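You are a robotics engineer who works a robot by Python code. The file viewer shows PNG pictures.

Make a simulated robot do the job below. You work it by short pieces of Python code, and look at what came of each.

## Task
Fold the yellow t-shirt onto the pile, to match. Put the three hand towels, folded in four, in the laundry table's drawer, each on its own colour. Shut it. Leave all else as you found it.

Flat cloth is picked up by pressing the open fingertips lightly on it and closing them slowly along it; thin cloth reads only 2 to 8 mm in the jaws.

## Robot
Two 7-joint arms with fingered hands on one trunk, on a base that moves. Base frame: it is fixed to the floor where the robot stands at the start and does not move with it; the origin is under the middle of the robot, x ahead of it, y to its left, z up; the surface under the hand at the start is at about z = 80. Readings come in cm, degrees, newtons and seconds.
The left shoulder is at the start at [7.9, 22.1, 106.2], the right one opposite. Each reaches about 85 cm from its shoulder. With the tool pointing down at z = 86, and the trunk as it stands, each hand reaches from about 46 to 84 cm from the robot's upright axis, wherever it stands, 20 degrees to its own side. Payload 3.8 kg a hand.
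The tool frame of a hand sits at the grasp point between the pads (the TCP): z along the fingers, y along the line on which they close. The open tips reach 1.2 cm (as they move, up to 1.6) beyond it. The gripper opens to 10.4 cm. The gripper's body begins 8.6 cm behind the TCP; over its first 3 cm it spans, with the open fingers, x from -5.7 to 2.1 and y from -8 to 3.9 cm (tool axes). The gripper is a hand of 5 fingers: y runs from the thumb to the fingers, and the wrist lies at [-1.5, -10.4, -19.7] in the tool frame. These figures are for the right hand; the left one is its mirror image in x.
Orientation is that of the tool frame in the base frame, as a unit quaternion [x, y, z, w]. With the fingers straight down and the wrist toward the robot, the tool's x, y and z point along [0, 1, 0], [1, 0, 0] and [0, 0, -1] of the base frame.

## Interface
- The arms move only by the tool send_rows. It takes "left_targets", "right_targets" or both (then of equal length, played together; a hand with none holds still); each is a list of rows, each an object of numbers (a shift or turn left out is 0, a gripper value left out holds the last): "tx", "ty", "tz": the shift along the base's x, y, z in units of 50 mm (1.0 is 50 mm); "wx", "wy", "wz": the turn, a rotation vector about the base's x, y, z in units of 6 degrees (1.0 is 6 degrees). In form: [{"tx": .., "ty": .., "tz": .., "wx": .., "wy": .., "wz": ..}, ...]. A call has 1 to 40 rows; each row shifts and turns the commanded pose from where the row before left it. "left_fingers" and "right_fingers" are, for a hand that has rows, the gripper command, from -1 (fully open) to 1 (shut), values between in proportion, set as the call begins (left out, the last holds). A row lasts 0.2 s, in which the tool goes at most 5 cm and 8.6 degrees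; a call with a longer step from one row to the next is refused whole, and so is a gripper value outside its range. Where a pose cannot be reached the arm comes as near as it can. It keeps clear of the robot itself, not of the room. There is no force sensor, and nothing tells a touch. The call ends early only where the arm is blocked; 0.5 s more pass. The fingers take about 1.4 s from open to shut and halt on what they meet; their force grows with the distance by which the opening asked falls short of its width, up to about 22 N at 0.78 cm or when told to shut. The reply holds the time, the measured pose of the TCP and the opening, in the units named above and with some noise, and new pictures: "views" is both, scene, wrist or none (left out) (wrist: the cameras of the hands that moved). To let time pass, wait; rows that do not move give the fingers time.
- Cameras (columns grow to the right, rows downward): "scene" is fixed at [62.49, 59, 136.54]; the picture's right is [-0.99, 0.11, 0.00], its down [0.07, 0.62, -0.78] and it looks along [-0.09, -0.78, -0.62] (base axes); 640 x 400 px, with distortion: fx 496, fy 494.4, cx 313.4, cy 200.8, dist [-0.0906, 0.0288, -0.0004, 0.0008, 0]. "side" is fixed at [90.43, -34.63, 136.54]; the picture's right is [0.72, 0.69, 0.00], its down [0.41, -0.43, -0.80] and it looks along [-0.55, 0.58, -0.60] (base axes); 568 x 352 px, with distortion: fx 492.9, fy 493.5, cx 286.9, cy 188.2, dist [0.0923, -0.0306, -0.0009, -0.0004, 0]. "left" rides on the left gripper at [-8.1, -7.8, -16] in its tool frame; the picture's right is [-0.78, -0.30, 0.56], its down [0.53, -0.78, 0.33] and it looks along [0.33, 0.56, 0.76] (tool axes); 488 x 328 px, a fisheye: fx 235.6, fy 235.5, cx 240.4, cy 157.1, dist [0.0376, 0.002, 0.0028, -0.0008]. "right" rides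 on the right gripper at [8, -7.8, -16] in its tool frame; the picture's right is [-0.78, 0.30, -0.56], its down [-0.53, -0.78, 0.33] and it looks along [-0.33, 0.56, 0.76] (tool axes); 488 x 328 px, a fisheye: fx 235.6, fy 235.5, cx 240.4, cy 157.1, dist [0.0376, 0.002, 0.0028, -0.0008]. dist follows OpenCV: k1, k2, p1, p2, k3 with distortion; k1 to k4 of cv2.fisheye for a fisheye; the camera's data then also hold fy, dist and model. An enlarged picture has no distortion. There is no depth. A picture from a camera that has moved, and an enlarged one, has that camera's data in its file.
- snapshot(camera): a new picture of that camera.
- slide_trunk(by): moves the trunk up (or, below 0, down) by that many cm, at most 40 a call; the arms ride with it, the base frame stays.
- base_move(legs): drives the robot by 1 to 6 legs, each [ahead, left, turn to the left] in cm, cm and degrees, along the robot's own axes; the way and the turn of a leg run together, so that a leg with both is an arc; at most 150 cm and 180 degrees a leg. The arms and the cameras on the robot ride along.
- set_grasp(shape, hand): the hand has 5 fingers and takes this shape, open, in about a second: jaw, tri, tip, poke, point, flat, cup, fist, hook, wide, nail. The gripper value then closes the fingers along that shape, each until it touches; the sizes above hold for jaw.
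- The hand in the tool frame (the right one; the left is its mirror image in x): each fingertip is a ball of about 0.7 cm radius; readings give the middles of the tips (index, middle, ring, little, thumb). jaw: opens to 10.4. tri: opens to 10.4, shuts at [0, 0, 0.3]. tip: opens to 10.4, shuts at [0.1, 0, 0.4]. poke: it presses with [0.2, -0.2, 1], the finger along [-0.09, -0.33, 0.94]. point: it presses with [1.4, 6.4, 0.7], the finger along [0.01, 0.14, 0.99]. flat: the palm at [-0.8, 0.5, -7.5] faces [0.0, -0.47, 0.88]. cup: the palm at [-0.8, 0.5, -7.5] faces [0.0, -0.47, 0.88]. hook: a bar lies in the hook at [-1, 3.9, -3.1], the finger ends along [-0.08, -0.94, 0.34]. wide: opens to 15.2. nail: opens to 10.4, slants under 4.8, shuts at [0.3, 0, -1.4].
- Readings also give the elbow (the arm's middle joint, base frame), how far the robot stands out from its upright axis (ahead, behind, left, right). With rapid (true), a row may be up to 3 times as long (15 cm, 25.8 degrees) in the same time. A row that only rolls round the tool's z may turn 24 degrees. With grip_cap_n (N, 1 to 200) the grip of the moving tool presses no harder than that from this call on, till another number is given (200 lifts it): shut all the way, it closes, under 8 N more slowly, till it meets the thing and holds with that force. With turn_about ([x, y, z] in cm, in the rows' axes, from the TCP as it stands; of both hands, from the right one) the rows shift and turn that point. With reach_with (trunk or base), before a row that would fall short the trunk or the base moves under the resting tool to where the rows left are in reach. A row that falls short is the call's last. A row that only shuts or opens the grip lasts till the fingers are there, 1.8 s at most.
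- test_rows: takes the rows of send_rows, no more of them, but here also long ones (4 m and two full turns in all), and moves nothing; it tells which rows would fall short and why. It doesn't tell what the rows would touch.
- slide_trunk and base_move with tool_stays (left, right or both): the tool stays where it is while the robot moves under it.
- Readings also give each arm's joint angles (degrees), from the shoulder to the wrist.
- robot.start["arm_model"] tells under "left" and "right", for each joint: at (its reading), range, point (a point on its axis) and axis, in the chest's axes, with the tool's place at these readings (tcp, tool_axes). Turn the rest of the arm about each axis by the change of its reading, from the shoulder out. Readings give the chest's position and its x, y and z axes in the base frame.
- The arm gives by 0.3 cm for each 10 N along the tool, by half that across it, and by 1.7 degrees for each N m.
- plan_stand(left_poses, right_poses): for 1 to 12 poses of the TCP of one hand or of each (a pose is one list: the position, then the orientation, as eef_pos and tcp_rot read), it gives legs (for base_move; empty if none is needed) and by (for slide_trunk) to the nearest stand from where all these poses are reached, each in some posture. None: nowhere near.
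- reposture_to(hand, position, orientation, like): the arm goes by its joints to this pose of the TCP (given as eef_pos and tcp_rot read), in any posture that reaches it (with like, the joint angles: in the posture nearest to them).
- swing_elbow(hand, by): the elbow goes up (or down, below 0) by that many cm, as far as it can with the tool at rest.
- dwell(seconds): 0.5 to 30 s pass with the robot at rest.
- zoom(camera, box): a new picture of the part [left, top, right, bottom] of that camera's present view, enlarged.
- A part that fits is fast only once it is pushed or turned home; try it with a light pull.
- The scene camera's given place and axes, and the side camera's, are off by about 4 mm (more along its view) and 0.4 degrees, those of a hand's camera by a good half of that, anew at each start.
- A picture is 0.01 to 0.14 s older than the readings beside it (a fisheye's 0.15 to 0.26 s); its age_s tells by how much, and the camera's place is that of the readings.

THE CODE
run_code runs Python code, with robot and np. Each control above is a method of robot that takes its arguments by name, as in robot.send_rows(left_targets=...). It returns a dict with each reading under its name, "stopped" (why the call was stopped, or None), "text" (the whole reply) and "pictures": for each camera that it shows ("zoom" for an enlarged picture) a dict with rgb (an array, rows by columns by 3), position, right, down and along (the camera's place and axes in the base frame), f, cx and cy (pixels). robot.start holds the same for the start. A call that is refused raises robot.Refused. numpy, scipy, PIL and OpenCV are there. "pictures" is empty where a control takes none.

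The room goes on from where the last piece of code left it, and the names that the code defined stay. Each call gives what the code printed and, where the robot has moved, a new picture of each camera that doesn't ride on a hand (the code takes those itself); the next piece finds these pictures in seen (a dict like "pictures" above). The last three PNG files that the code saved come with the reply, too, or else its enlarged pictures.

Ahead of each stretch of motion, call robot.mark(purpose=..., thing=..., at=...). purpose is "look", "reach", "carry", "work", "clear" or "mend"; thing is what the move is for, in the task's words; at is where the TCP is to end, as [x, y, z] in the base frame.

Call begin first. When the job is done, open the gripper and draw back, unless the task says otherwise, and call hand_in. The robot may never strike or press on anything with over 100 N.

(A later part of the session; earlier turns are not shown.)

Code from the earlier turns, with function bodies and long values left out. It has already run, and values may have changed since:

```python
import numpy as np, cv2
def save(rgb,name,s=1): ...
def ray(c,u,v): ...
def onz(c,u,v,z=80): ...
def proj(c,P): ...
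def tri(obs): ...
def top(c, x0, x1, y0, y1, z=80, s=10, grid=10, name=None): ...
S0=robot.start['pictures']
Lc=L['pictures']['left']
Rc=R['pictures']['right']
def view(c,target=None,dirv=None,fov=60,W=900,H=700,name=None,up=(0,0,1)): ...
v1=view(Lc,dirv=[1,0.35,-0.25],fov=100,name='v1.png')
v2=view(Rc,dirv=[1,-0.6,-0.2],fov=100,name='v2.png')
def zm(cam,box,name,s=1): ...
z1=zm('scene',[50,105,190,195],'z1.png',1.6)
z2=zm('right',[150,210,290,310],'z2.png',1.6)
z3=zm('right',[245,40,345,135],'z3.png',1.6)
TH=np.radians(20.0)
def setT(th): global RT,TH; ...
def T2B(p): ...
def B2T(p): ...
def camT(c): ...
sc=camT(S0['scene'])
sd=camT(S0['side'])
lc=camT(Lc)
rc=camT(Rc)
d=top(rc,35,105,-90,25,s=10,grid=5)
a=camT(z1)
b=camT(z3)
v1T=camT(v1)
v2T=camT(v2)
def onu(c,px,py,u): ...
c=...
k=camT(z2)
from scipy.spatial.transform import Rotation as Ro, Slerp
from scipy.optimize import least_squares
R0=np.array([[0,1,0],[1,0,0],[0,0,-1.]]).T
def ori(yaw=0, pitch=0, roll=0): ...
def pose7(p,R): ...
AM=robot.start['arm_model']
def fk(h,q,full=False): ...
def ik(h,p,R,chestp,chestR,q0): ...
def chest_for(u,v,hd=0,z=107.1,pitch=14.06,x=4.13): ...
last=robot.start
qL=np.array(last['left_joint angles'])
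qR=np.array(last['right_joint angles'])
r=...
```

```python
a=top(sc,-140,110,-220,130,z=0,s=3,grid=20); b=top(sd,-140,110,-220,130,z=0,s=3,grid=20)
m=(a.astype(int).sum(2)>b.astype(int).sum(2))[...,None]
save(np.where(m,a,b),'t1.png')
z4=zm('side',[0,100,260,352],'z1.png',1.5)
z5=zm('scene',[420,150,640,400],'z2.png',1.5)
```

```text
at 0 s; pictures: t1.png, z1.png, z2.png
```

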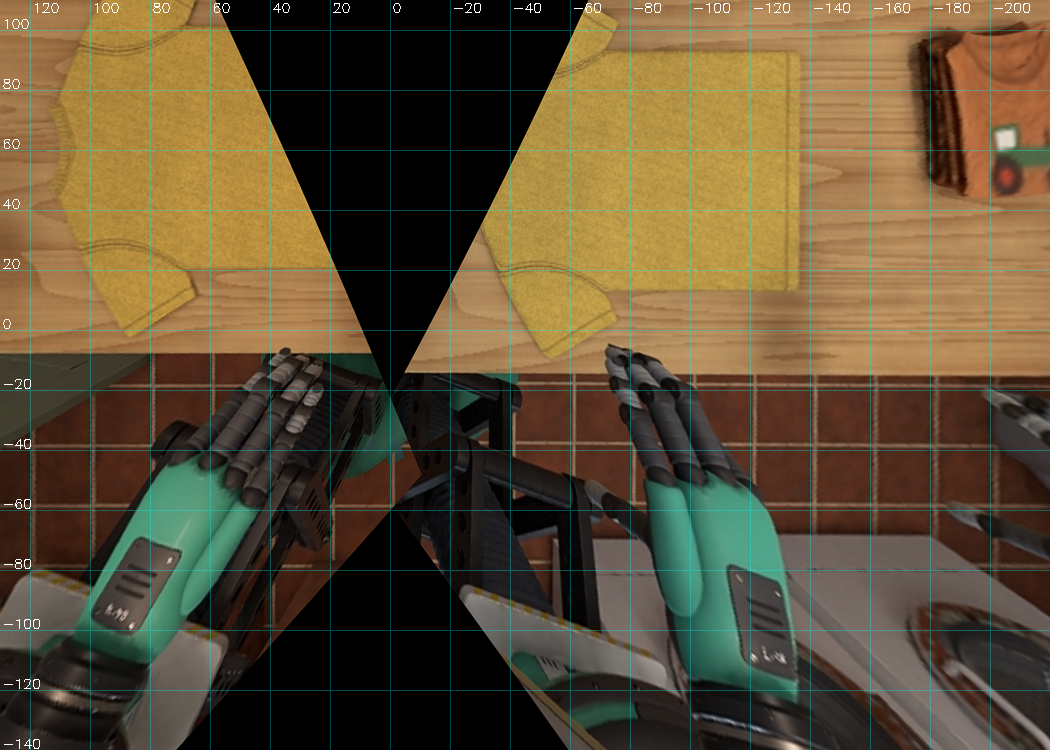

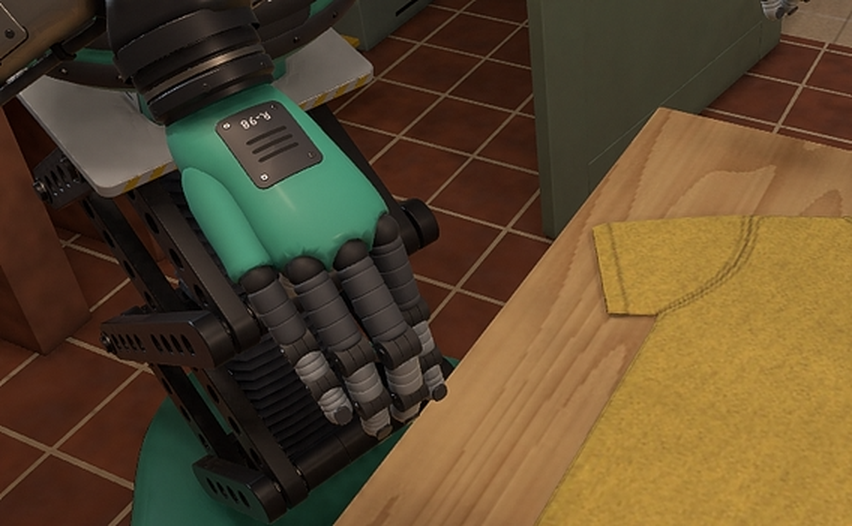

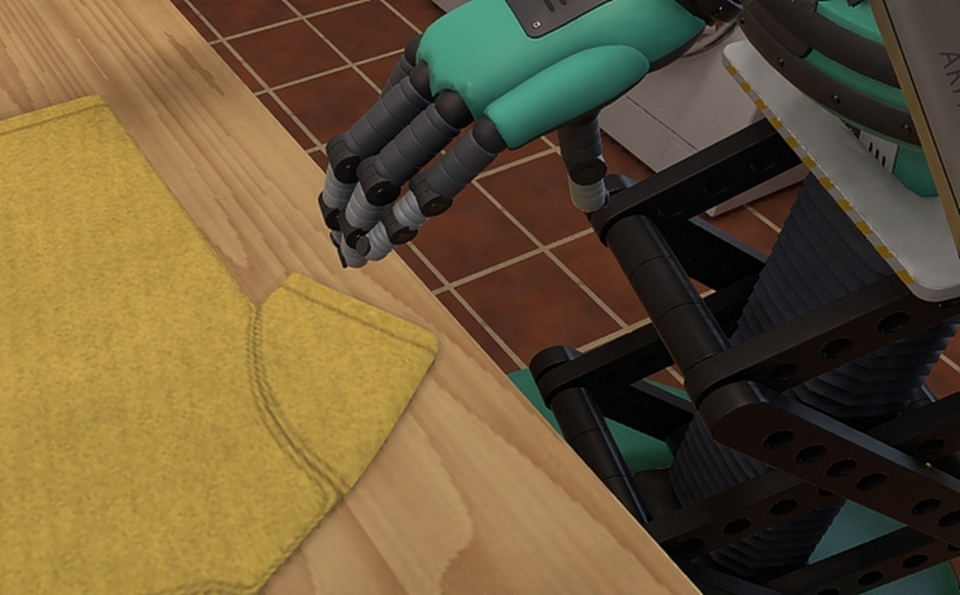

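```python
from scipy.interpolate import PchipInterpolator, CubicHermiteSpline
print('lift joint',tri([(z5,730/1.5,415/1.5),(z4,420/1.5,222/1.5)]))
cmd={}; HS=('left','right')
def meas(h,r=None):
    r=r or last
    return B2T(r[h+'_eef_pos']), RT.T@Ro.from_quat(r[h+'_tcp_rot']).as_matrix()
def sync(hs=HS):
    for h in hs: cmd[h]=meas(h)
def ypr(R):
    e=Ro.from_matrix(R@R0.T).as_euler('ZYX',degrees=True); return np.array([e[0],-e[1],e[2]])
def base():
    x,y,hd=last['robot x, y, heading']; p=B2T([x,y,0]); return np.array([p[0],p[1],hd-np.degrees(TH)])
def rep(r=None,hs=HS):
    r=r or last
    if r.get('stopped'): print('STOPPED',r['stopped'])
    for h in hs:
        p,R=meas(h,r); print(h,p.round(2),ypr(R).round(1),'err',(p-cmd[h][0]).round(2),'w',r[h+'_gripper_width'],'q',np.round(r[h+'_joint angles']).astype(int).tolist())
    print('t',r['clock'],'base',base().round(1),'chest',B2T(r['chest position']).round(1),'pitch',round(np.degrees(np.arcsin(-r['chest axes'][0][2])),1))
def upd(r):
    global last
    if 'left_eef_pos' in r: last=r
    return r
def interp(start,wps,ns):
    ts=np.r_[0,np.cumsum(ns)].astype(float); P=np.array([start[0]]+[w[0] for w in wps],float)
    Rs=[start[1]]+[w[1] for w in wps]
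    d=PchipInterpolator(ts,P).derivative()(ts) if len(ts)>2 else np.zeros_like(P)
    d[0]=(P[1]-P[0])/ns[0]*0.5; d[-1]=(P[-1]-P[-2])/ns[-1]*0.3
    tt=np.arange(1,ts[-1]+1); pos=CubicHermiteSpline(ts,P,d)(tt)
    rot=Slerp(ts,Ro.from_matrix(np.array(Rs)))(tt).as_matrix()
    return list(zip(pos,rot))
def torows(start,poses):
    rows=[];p,R=start
    for q,Q in poses:
        d=T2B(np.array(q)-p)/5; w=T2B(Ro.from_matrix(Q@R.T).as_rotvec(degrees=True))/6
        rows.append(dict(tx=float(d[0]),ty=float(d[1]),tz=float(d[2]),wx=float(w[0]),wy=float(w[1]),wz=float(w[2]))); p,R=np.array(q),Q
    return rows
def gval(w): return float(np.clip(1-2*w/10.4,-1,1))
def play(L=None,R=None,lw=None,rw=None,test=False,quiet=False,**kw):
    a={}
    for h,ps,w in (('left',L,lw),('right',R,rw)):
        if ps is None: continue
        a[h+'_targets']=torows(cmd[h],ps)
        if w is not None and not test: a[h+'_fingers']=gval(w)
    if test:
        r=robot.test_rows(**a); print(r['text']); return r
    r=upd(robot.send_rows(**a,**kw))
    for h,ps in (('left',L),('right',R)):
        if ps is not None: cmd[h]=(np.array(ps[-1][0],float),ps[-1][1])
    if not quiet or r.get('stopped'): rep(r,[h for h,ps in (('left',L),('right',R)) if ps is not None])
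    if r.get('stopped'): print(r['text'])
    return r
def move(L=None,R=None,n=(8,),**kw):
    return play(interp(cmd['left'],L,n) if L else None, interp(cmd['right'],R,n) if R else None,**kw)
def drive(*goals,**kw):
    b=base(); legs=[]
    for g in goals:
        g=np.array(g,float); dth=np.radians(g[2]-b[2]); h=np.radians(b[2])
        d=np.array([[np.cos(h),np.sin(h)],[-np.sin(h),np.cos(h)]])@(g[:2]-b[:2])
        if abs(dth)>1e-4:
            A=np.array([[np.sin(dth),-(1-np.cos(dth))],[1-np.cos(dth),np.sin(dth)]])/dth; d=np.linalg.solve(A,d)
        legs.append([float(d[0]),float(d[1]),float(np.degrees(dth))]); b=g
    r=upd(robot.base_move(legs=legs,**kw)); sync(); rep(r); return r
def mark(purpose,thing,at): robot.mark(purpose=purpose,thing=thing,at=[float(x) for x in T2B(at)])
def snap(cam): return camT(robot.snapshot(camera=cam)['pictures'][cam])
def zT(cam,box,name=None,s=1):
    z=robot.zoom(camera=cam,box=[int(round(b)) for b in box])['pictures']['zoom']
    if name: save(z['rgb'],name,s)
    return camT(z)
sync()
mark('reach','yellow t-shirt',(46,-4,82))
r=drive((1,-19,0))
print(r['text'])
```

```text
lift joint (array([15.48961227, 11.53627689, 67.4317878 ]), [0.51, 0.51])
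left [ 45.92   3.74 101.54] [-0.2 -0.   0. ] err [0. 0. 0.] w 10.38 q [68, 53, -18, 133, 65, -115, 49]
right [ 53.22 -34.8   97.09] [-0.2 -0.   0. ] err [0. 0. 0.] w 10.36 q [82, 49, -47, 121, -123, 102, -125]
t 2.2 base [  0.9 -18.6   0.1] chest [  5.2 -18.7 107.1] pitch 14.1
clock: 2.2
left_eef_pos: [41.87, 19.22, 101.54]
left_tcp_rot: [0.575, 0.818, 0.0, 0.0]
left_gripper_width: 10.38
left_shape: jaw
left_fingertips: [[-0.66, 5.8, 0.32], [1.06, 5.88, 0.37], [2.83, 5.98, 0.0], [4.25, 5.7, -1.89], [-0.03, -5.92, 0.26]]
left_joint angles: [68.4, 53.3, -17.9, 132.8, 64.8, -115.1, 48.6]
left_elbow: [14.9, 33.37, 97.86]
right_eef_pos: [61.91, -14.5, 97.09]
right_tcp_rot: [0.575, 0.818, 0.0, 0.0]
right_gripper_width: 10.36
right_shape: jaw
right_fingertips: [[0.64, 5.84, 0.36], [-1.12, 5.96, 0.42], [-2.85, 5.88, 0.02], [-4.28, 5.62, -1.9], [0.08, -5.91, 0.15]]
right_joint angles: [82.5, 48.6, -46.7, 121.1, -123.3, 101.5, -125.3]
right_elbow: [48.26, -47.47, 100.53]
trunk travel left (down, up): [-15.0, 30.6]
robot x, y, heading: [7.2, -17.17, 20.1]
stands out: [59.8, 36.1, 52.9, 50.2]
chest position: [11.26, -15.83, 107.11]
chest axes: [[0.9129, 0.3282, -0.2428], [-0.3384, 0.941, -0.0005], [0.2283, 0.0827, 0.9701]]
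at 2 s; pictures: scene, side
```

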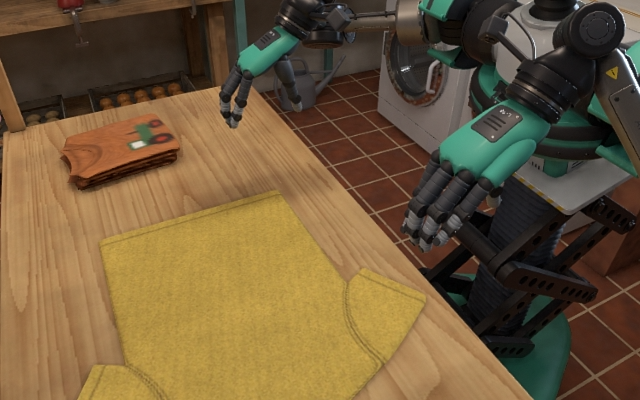

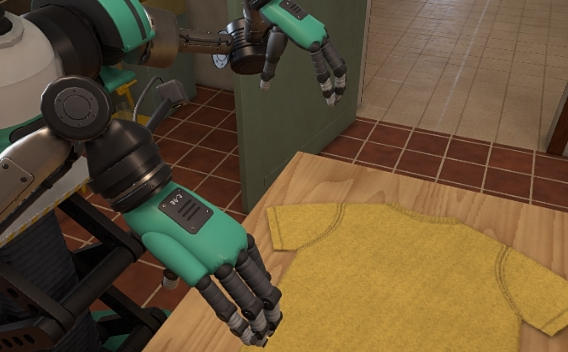

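```python
Ls0=snap('left'); Rs0=snap('right')
gl=np.array([46.3,-3.8,84.0]); gr=np.array([53.8,-33.3,84.0])
Lw=[(gl,ori(22))]; Rw=[(gr,ori(0))]
move(Lw,Rw,n=(7,),test=True)
```

```text
every row is in reach
left fingertips at the last pose, as now bent (base frame): [[49.5, 15.6, 83.8], [48.4, 17.0, 83.7], [47.4, 18.3, 84.1], [46.1, 19.2, 86.0], [40.4, 8.2, 83.9]]
right fingertips at the last pose, as now bent (base frame): [[67.3, -10.5, 83.8], [67.9, -12.0, 83.7], [68.5, -13.6, 84.1], [68.9, -15.1, 86.0], [56.5, -15.0, 83.9]]
at 2 s; pictures: scene, side
```

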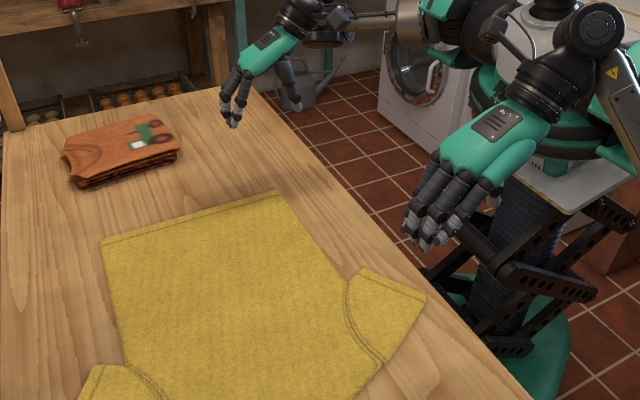

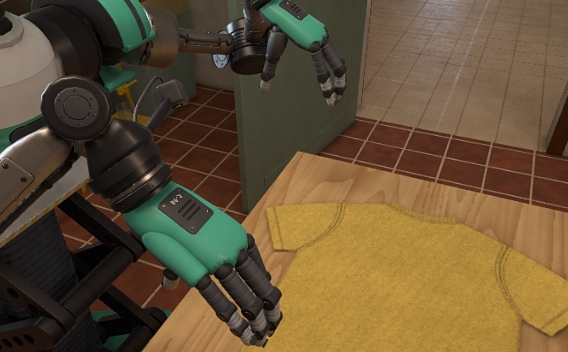

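```python
mark('reach','yellow t-shirt',gl)
r=move(Lw,Rw,n=(7,),lw=3.6,rw=3.6)
print(r['left_fingertips'],r['right_fingertips'])
Ls=snap('left'); Rs=snap('right')
save(np.vstack([Ls['rgb'],Rs['rgb']]),'h.png',1.8)
a=top(Ls,36,66,-15,15,z=80.2,s=20,grid=5); b=top(Rs,36,66,-48,-18,z=80.2,s=20,grid=5)
save(np.hstack([a,b]),'t1.png')
```

```text
left [46.23 -3.86 84.09] [22.   0.2 -0.2] err [-0.07 -0.06  0.09] w 3.33 q [65, 49, -57, 137, 34, -110, 86]
right [ 53.83 -33.46  84.18] [-0.3 -0.1 -0.1] err [ 0.03 -0.16  0.18] w 3.62 q [69, 51, -56, 123, -138, 87, -120]
t 4.0 base [  0.9 -18.6   0.1] chest [  5.2 -18.8 107.1] pitch 14.1
[[-0.54, 2.35, 0.38], [1.14, 2.54, 0.34], [2.7, 2.63, 0.0], [4.29, 2.72, -1.18], [0.04, -2.37, 0.25]] [[0.65, 2.42, 0.34], [-1.07, 2.48, 0.36], [-2.69, 2.54, -0.03], [-4.25, 2.75, -1.19], [0.03, -2.35, 0.33]]
at 4 s; pictures: scene, side, h.png, t1.png
```

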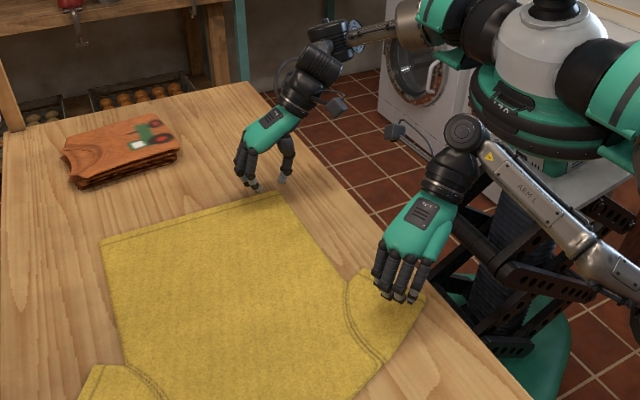

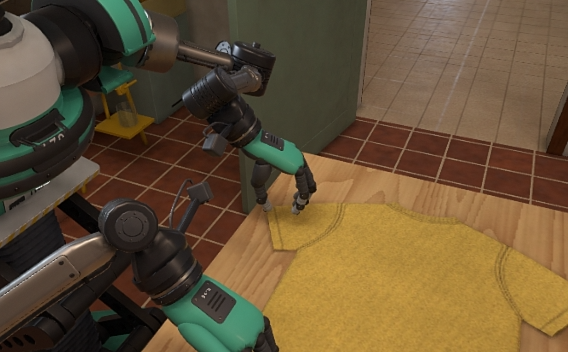

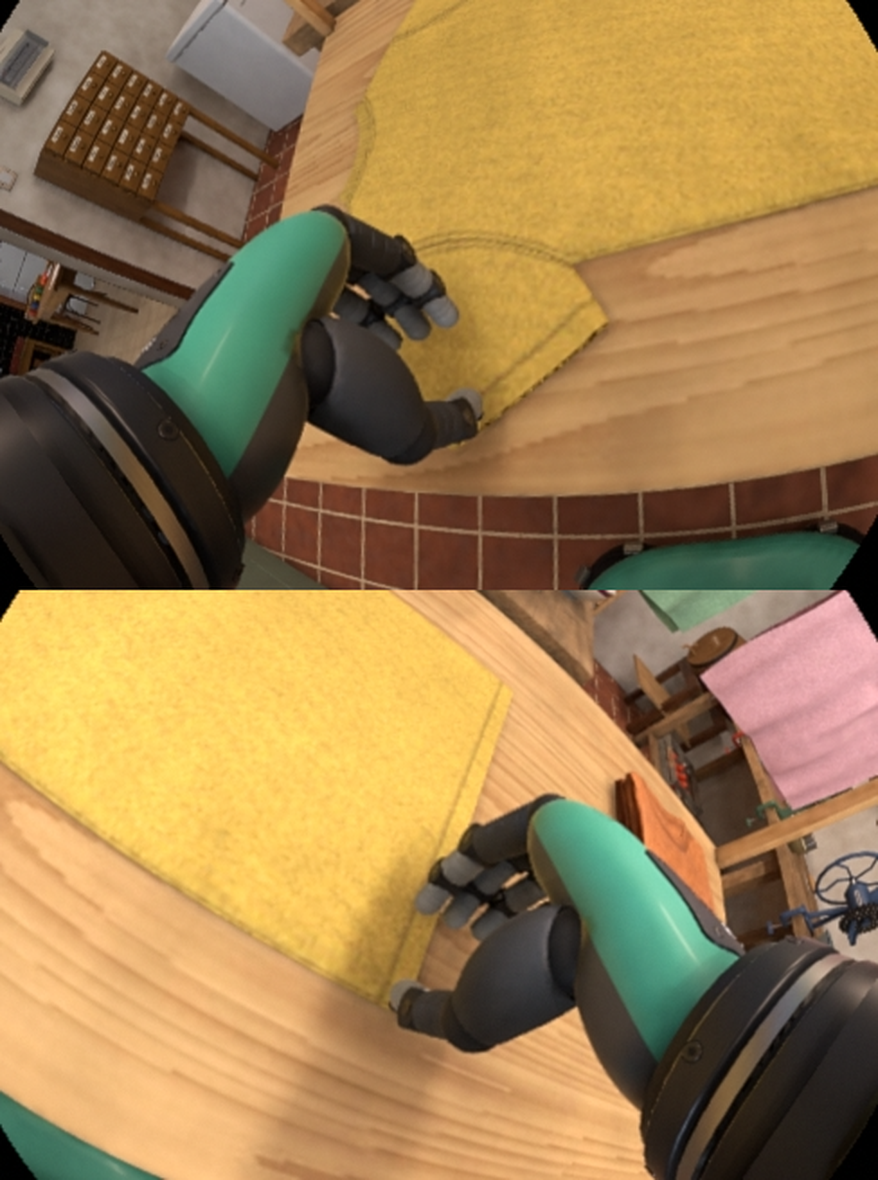

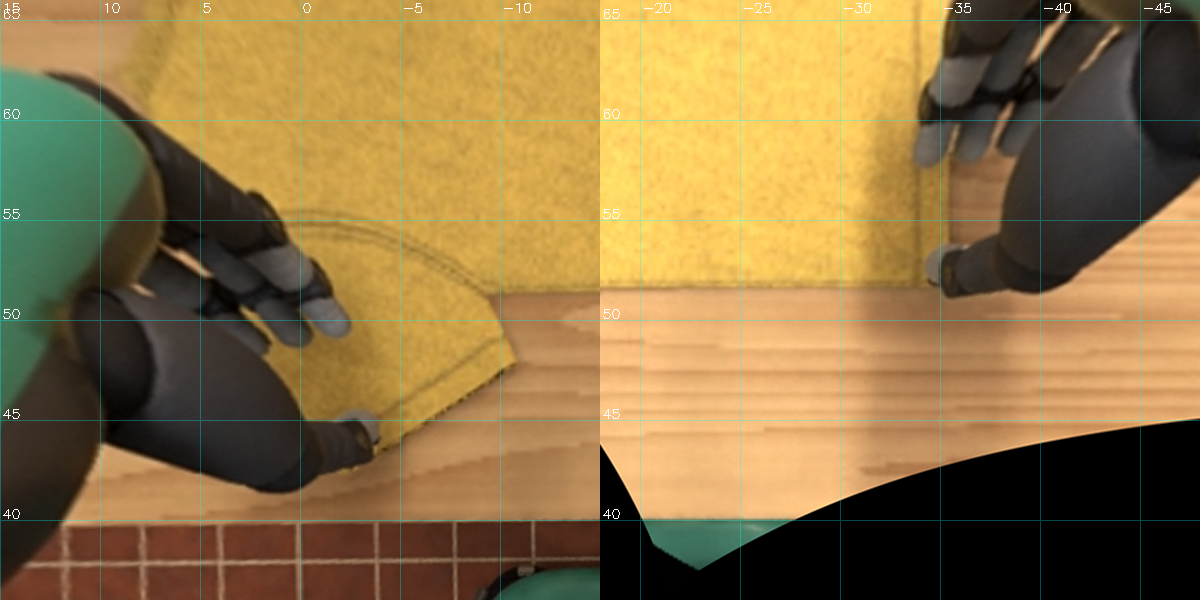

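```python
def g_(im):
    g=cv2.cvtColor(im,cv2.COLOR_RGB2GRAY).astype(np.float32); g=cv2.GaussianBlur(g,(0,0),1.5)-cv2.GaussianBlur(g,(0,0),8); return g
def bestz(c1,c2,box,zs):
    out=[]
    for z in zs:
        a=g_(top(c1,*box,z=z,s=10,grid=0)); b=g_(top(c2,*box,z=z,s=10,grid=0))
        out.append(np.corrcoef(a.ravel(),b.ravel())[0,1])
    return round(zs[int(np.argmax(out))],2),round(max(out),2)
zs=np.arange(79,81.5,.1)
print(bestz(Rs,Rs0,(41,50,-30,-14),zs),bestz(Rs,Rs0,(53,68,-30,-14),zs),bestz(Ls,Ls0,(41,50,-25,-12),zs),bestz(Ls,Ls0,(53,68,-25,-5),zs))
print(bestz(Rs,Ls,(41,50,-28,-14),zs),bestz(Rs,Ls,(53,68,-28,-12),zs))
zT('left',[230,150,350,250],'z1.png',1.5); zT('right',[170,150,290,260],'z2.png',1.5);
```

```text
(np.float64(79.0), np.float64(0.21)) (np.float64(80.3), np.float64(0.78)) (np.float64(81.0), np.float64(0.04)) (np.float64(79.5), np.float64(0.27))
(np.float64(79.7), np.float64(0.05)) (np.float64(80.0), np.float64(0.14))
at 4 s; pictures: z1.png, z2.png
```

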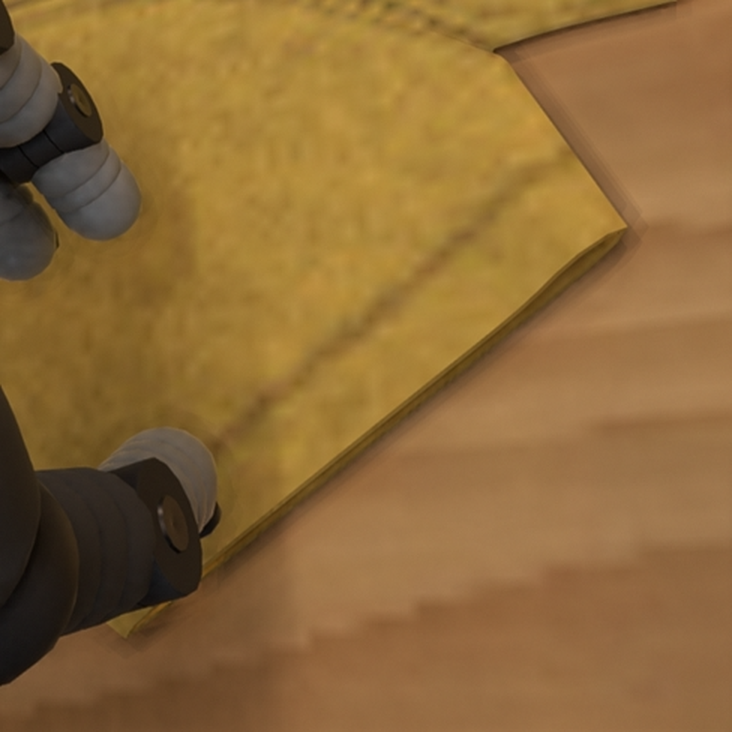

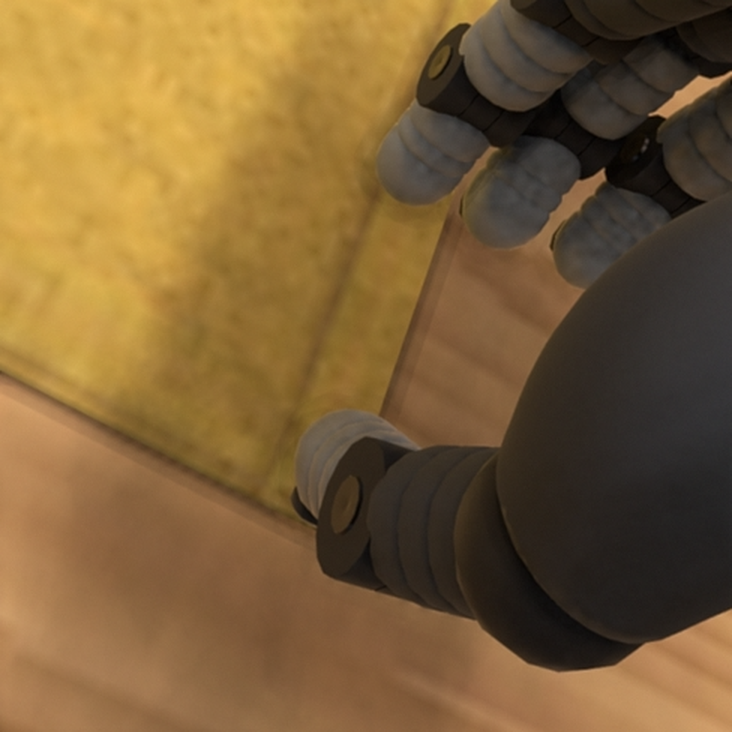

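```python
gl=np.array([46.4,-3.8,80.9]); gr=np.array([53.9,-32.9,80.85])
mark('reach','yellow t-shirt',gl)
r=move([(gl,ori(22))],[(gr,ori(0))],n=(4,))
print(r['left_fingertips'],r['right_fingertips'])
dl=ori(22)[:,1]; dr=ori(0)[:,1]
r=move([(gl+1.0*dl,ori(22))],[(gr+1.0*dr,ori(0))],n=(6,),lw=0,rw=0,grip_cap_n=7)
print(r['left_fingertips'],r['right_fingertips'])
zT('left',[200,130,350,260],'z1.png',1.3); zT('right',[150,130,300,260],'z2.png',1.3);
```

```text
left [46.48 -3.92 81.35] [21.9  0.4  0. ] err [ 0.08 -0.12  0.45] w 3.53 q [62, 50, -60, 135, 30, -107, 87]
right [ 54.13 -33.2   81.16] [-0.3  0.5  0.1] err [ 0.23 -0.3   0.31] w 3.69 q [66, 50, -59, 122, -142, 84, -119]
t 5.3 base [  0.9 -18.6   0.1] chest [  5.  -18.8 107.2] pitch 14.0
[[-0.54, 2.35, 0.38], [1.14, 2.54, 0.34], [2.7, 2.63, 0.0], [4.29, 2.72, -1.18], [-0.02, -2.67, 0.32]] [[0.65, 2.42, 0.34], [-1.13, 2.36, 0.3], [-2.69, 2.54, -0.03], [-4.25, 2.75, -1.19], [0.0, -2.6, 0.24]]
left [47.49 -3.47 81.42] [22.1  0.5 -0. ] err [ 0.16 -0.05  0.52] w 0.0 q [62, 50, -59, 134, 30, -106, 86]
right [ 54.98 -33.05  81.4 ] [-0.2  0.3  0. ] err [ 0.08 -0.15  0.55] w 0.0 q [67, 49, -59, 120, -142, 84, -120]
t 7.1 base [  0.9 -18.6   0.1] chest [  5.  -18.7 107.2] pitch 14.0
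[[-0.61, 0.67, 0.46], [1.06, 0.61, 0.53], [2.74, 0.2, 0.1], [4.29, 0.26, -1.22], [-0.02, -0.83, 0.39]] [[0.64, 0.49, 0.52], [-1.07, 0.42, 0.34], [-2.76, 0.08, 0.19], [-4.32, 0.21, -1.18], [0.02, -1.14, 0.42]]
at 8 s; pictures: scene, side, z1.png, z2.png
```

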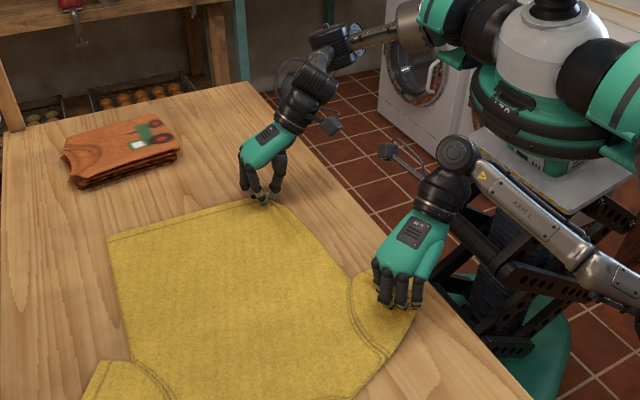

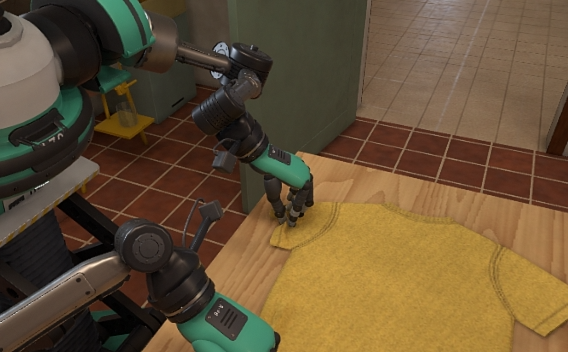

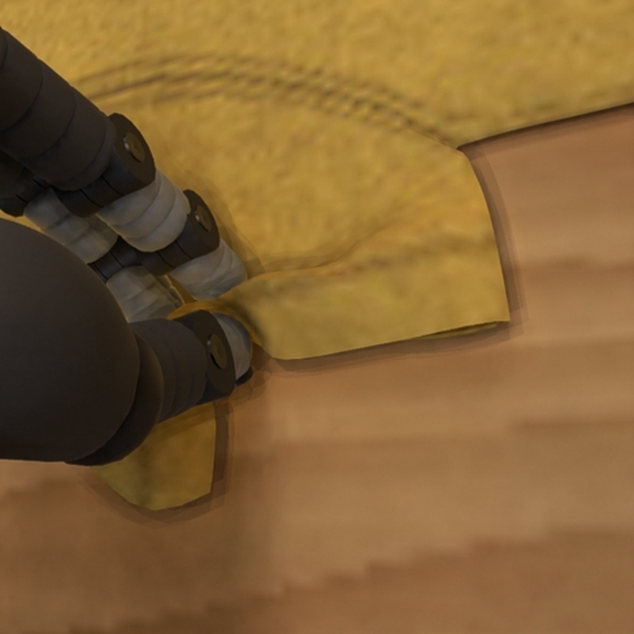

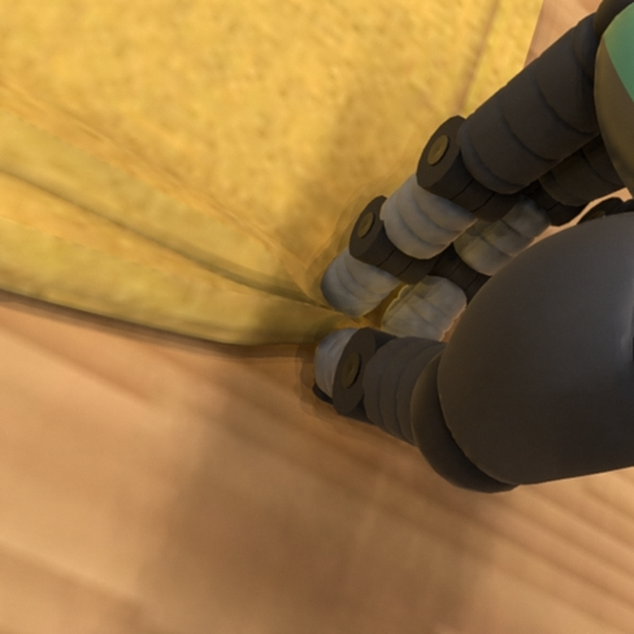

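```python
def fixed_top(box=(35,105,-75,20),z=80.3,s=11,name='t1.png',grid=5):
    a=snap('scene'); b=snap('side')
    A=top(a,*box,z=z,s=s,grid=grid); B=top(b,*box,z=z,s=s,grid=grid)
    save(np.vstack([A,B]),name); return a,b
fixed_top(box=(38,100,-45,15),s=12)
a=top(snap('left'),38,100,-45,15,z=80.3,s=12,grid=5); b=top(snap('right'),38,100,-45,15,z=80.3,s=12,grid=5)
save(np.hstack([a,b]),'t2.png')
```

```text
at 8 s; pictures: t1.png, t2.png
```

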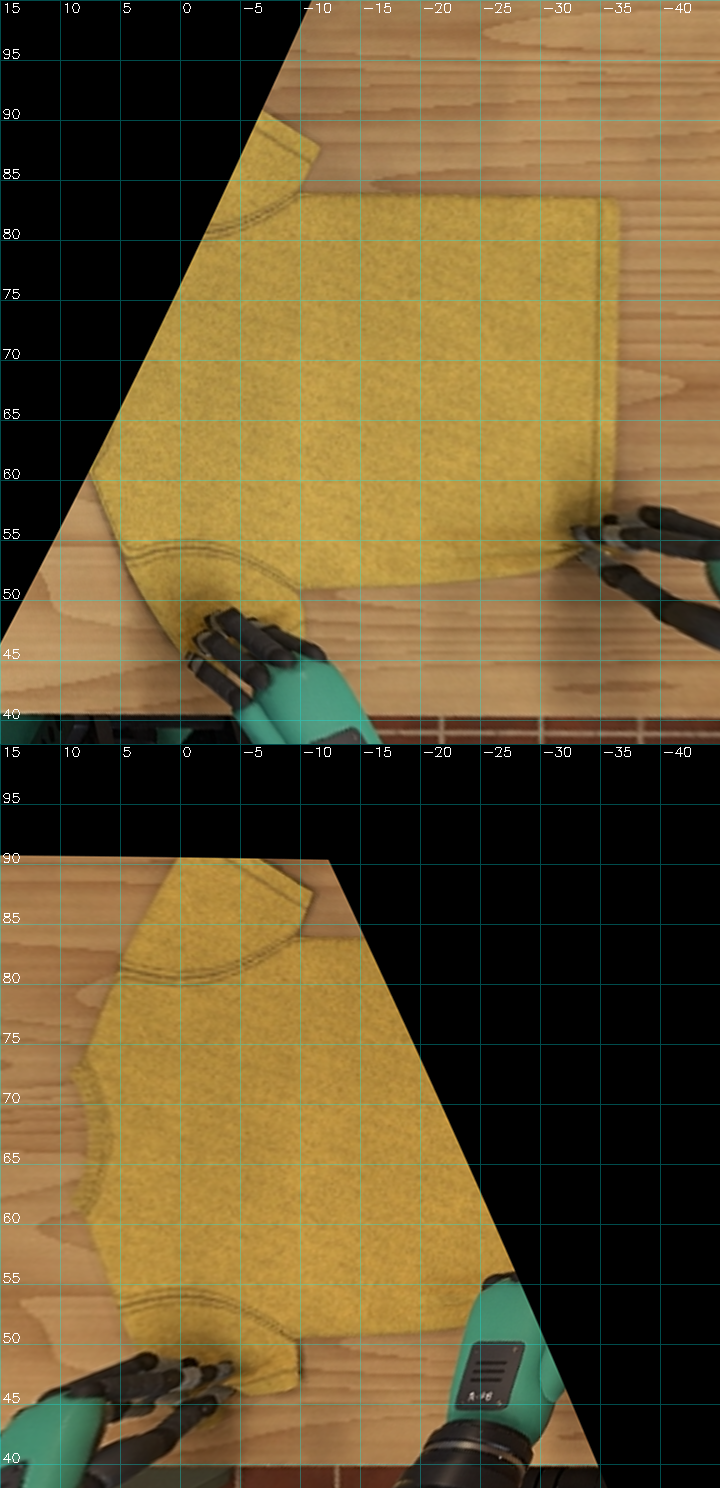

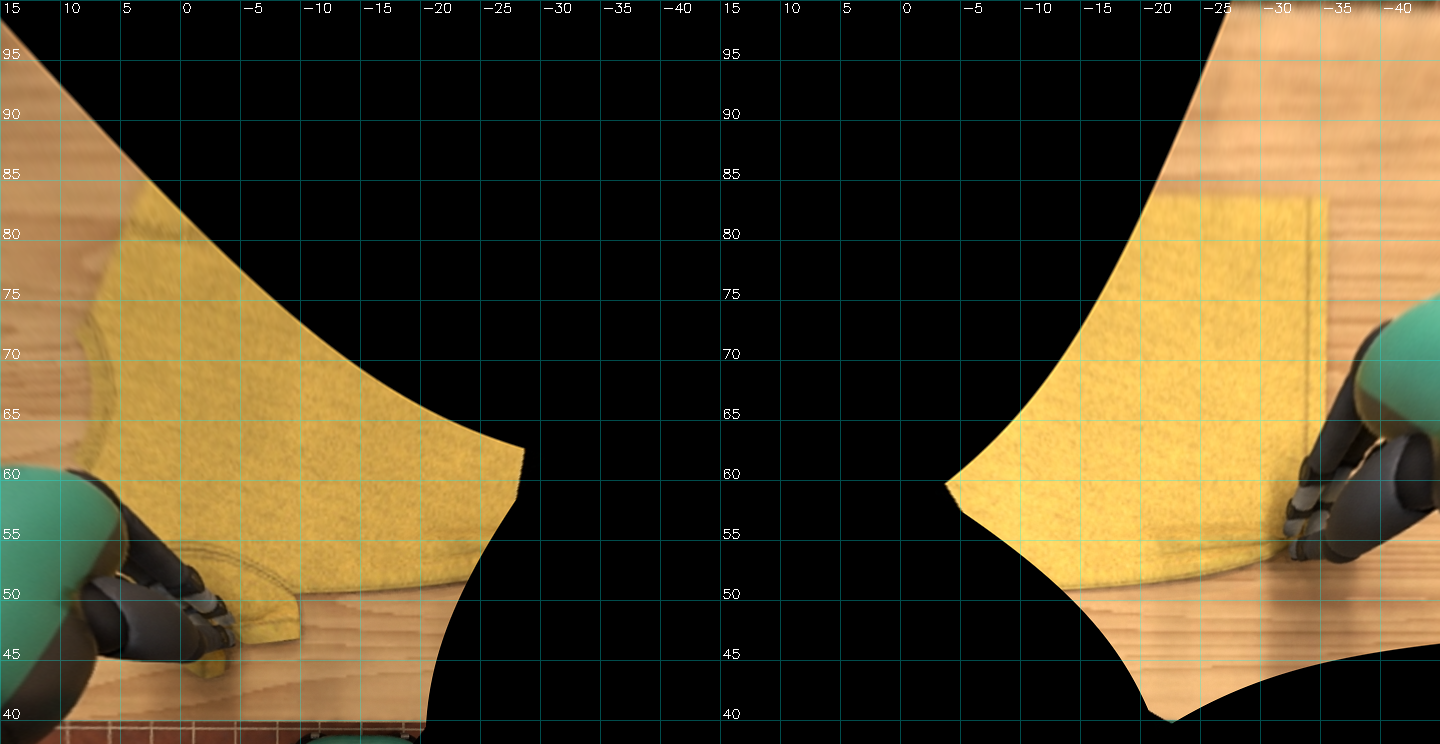

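```python
def arc(p0,p1,h,R0_,R1_,N,z0=None):
    p0=np.array(p0,float);p1=np.array(p1,float); sl=Slerp([0,1],Ro.from_matrix([R0_,R1_])); out=[]
    for i in range(1,N+1):
        t=i/N; t=0.6*t+0.4*(3*t*t-2*t**3); a=np.pi*t; s=(1-np.cos(a))/2; s=0.8*s+0.2*t
        p=p0+(p1-p0)*s; p[2]+=h*np.sin(a); out.append((p,sl(s).as_matrix()))
    return out
pl=np.array([47.5,-3.5,81.35]); pr=np.array([55.0,-33.0,81.35])
el=np.array([68.7,-3.5,82.6]); er=np.array([61.4,-33.0,82.6])
AL=arc(pl,el,8.0,ori(22),ori(-18,-15),16); AR=arc(pr,er,2.6,ori(0),ori(0,-15),16)
play(AL,AR,test=True)
mark('work','yellow t-shirt',el)
r=play(AL[:9],AR[:9],lw=0,rw=0,grip_cap_n=200)
save(np.vstack([snap('left')['rgb'],snap('right')['rgb']]),'h.png',1.8)
```

```text
every row is in reach
left fingertips at the last pose, as now bent (base frame): [[66.1, 19.6, 82.1], [66.1, 21.3, 82.2], [65.6, 23.0, 82.6], [66.1, 24.5, 83.8], [64.8, 20.1, 82.5]]
right fingertips at the last pose, as now bent (base frame): [[69.2, -9.4, 82.1], [69.8, -11.2, 82.2], [70.0, -12.7, 82.6], [71.0, -14.0, 83.9], [68.0, -10.5, 82.6]]
left [60.4  -3.52 90.08] [-2.2 -9.2  1.3] err [ 0.01 -0.02  0.19] w 0.0 q [81, 39, -52, 99, 53, -96, 43]
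right [ 58.87 -33.15  84.83] [-0.  -9.   0.2] err [-0.02 -0.15  0.19] w 0.0 q [76, 41, -57, 103, -130, 90, -130]
t 10.3 base [  0.9 -18.6   0.1] chest [  5.1 -18.8 107.2] pitch 14.0
at 11 s; pictures: scene, side, h.png
```

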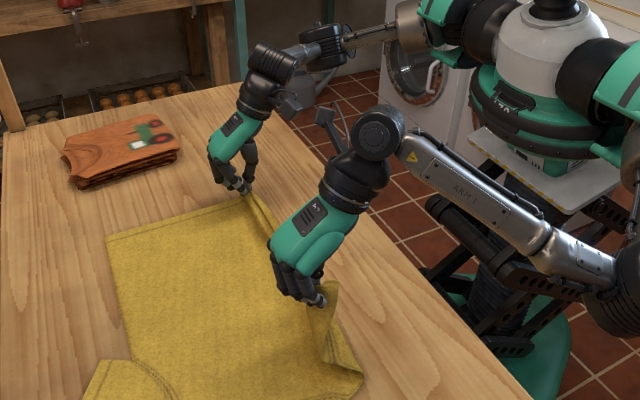

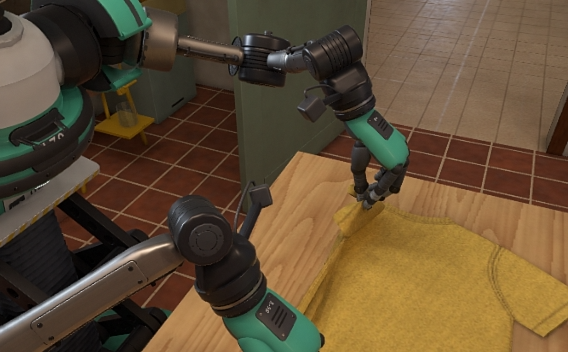

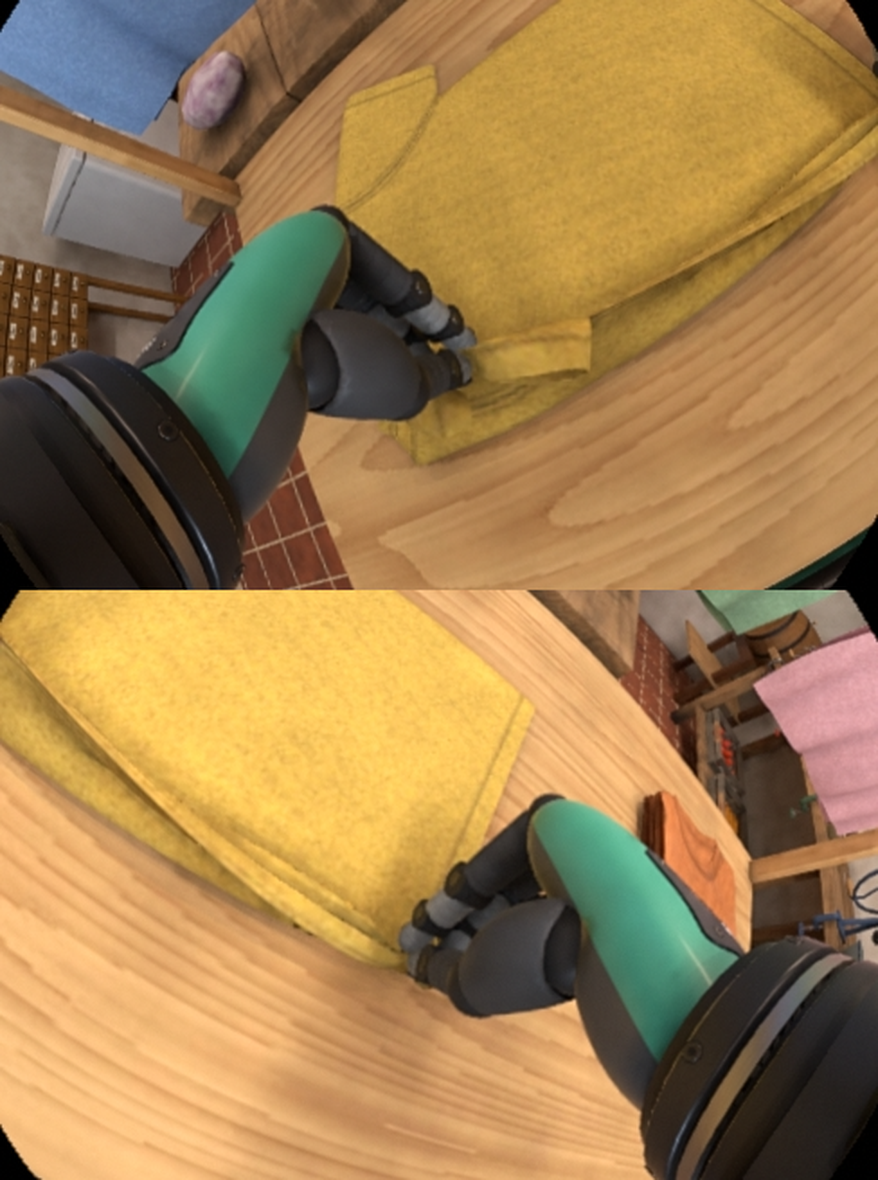

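```python
r=play(AL[9:],AR[9:])
fixed_top(box=(45,100,-45,15),s=12,z=80.8)
Ls=snap('left');Rs=snap('right')
a=top(Ls,45,100,-45,15,z=80.8,s=12,grid=5); b=top(Rs,45,100,-45,15,z=80.8,s=12,grid=5)
save(np.hstack([a,b]),'t2.png')
save(np.vstack([Ls['rgb'],Rs['rgb']]),'h.png',1.8)
```

```text
left [68.59 -3.53 82.73] [-17.8 -15.    0.2] err [-0.11 -0.03  0.13] w 0.0 q [83, 25, -55, 66, 56, -82, 13]
right [ 61.48 -33.1   82.74] [ -0.1 -14.8   0.3] err [ 0.08 -0.1   0.14] w 0.0 q [78, 35, -58, 91, -127, 90, -136]
t 15.6 base [  0.9 -18.6   0.1] chest [  5.1 -18.8 107.2] pitch 14.0
at 17 s; pictures: scene, side, t1.png, t2.png, h.png
```

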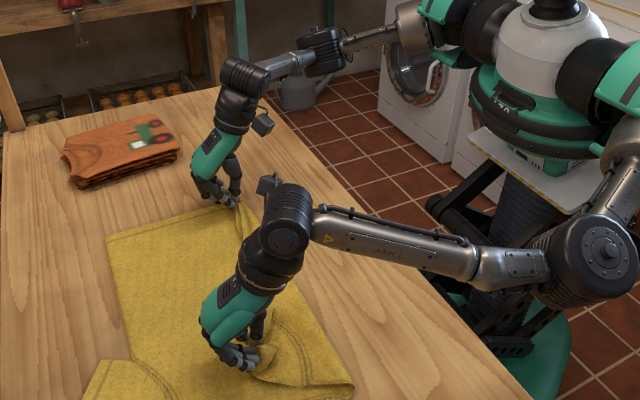

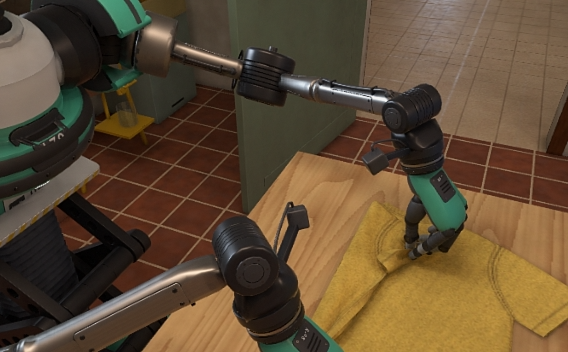

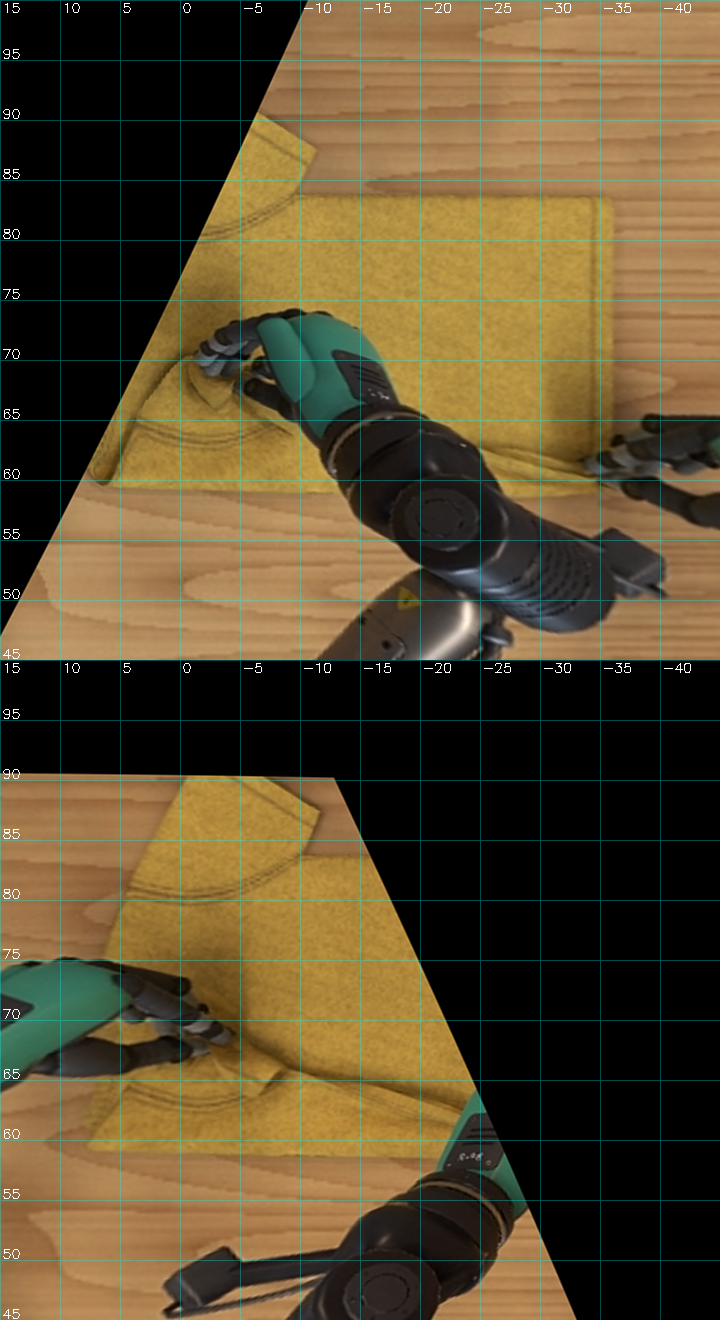

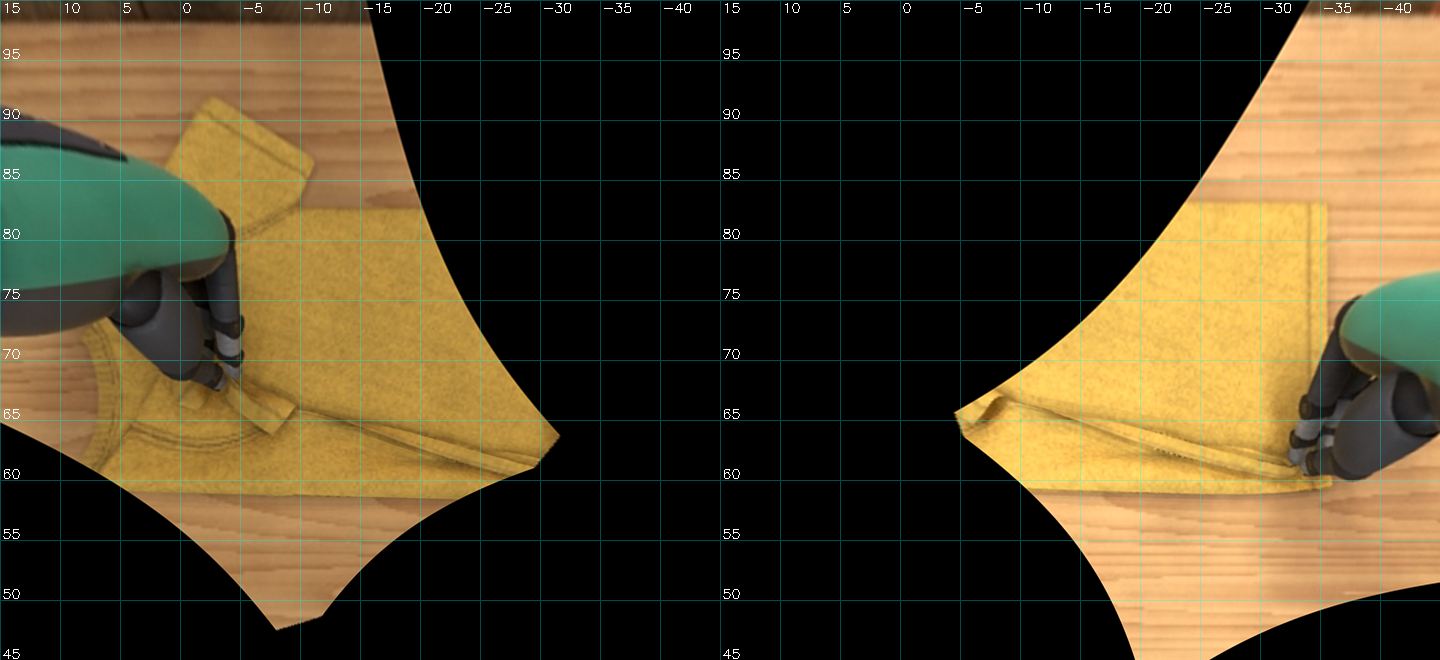

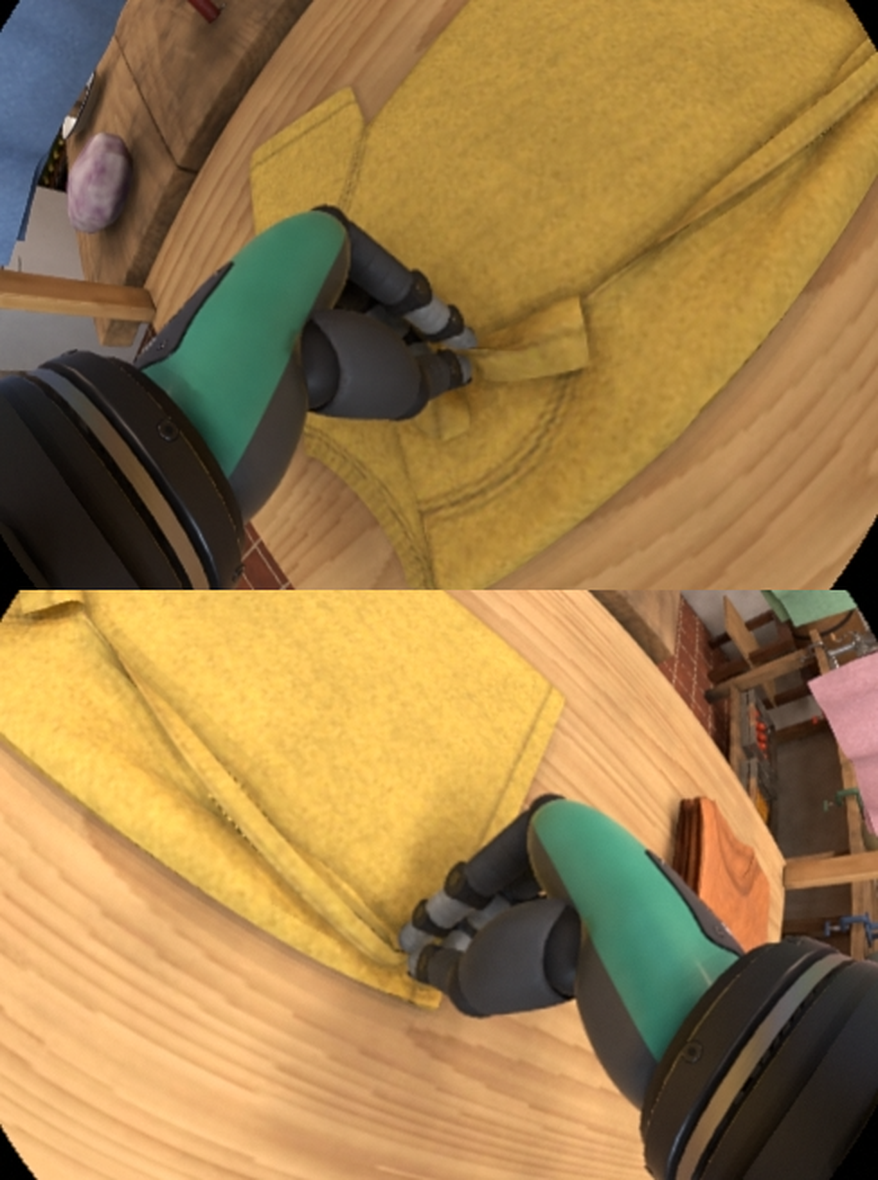

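```python
mark('clear','yellow t-shirt',(77,-5,89))
Lw=[(el+[1.3,-0.3,-0.3],ori(-18,-15)),(el+[6.0,-1.6,-0.2],ori(-18,-10)),(el+[7.5,-1.6,6.5],ori(-18,0))]
Rw=[(er+[1.3,0,-0.4],ori(0,-15)),(er+[5.8,0,-0.3],ori(0,-10)),(er+[8,0,6.5],ori(0,0))]
r=move(Lw,Rw,n=(3,5,4),lw=3.0,rw=3.0)
fixed_top(box=(45,100,-45,15),s=12,z=80.6)
Ls=snap('left');Rs=snap('right')
a=top(Ls,45,100,-45,15,z=80.6,s=12,grid=5); b=top(Rs,45,100,-45,15,z=80.6,s=12,grid=5)
save(np.hstack([a,b]),'t2.png')
save(np.vstack([Ls['rgb'],Rs['rgb']]),'h.png',1.8)
```

```text
left [76.19 -5.18 89.09] [-18.1  -0.2  -0.2] err [-0.01 -0.08 -0.01] w 3.14 q [90, 20, -53, 55, 55, -70, 8]
right [ 69.48 -32.9   89.24] [-0.   0.1 -0.3] err [0.08 0.1  0.14] w 3.17 q [85, 31, -58, 83, -135, 81, -139]
t 20.2 base [  0.9 -18.6   0.1] chest [  5.1 -18.8 107.2] pitch 14.0
at 20 s; pictures: scene, side, t1.png, t2.png, h.png
```

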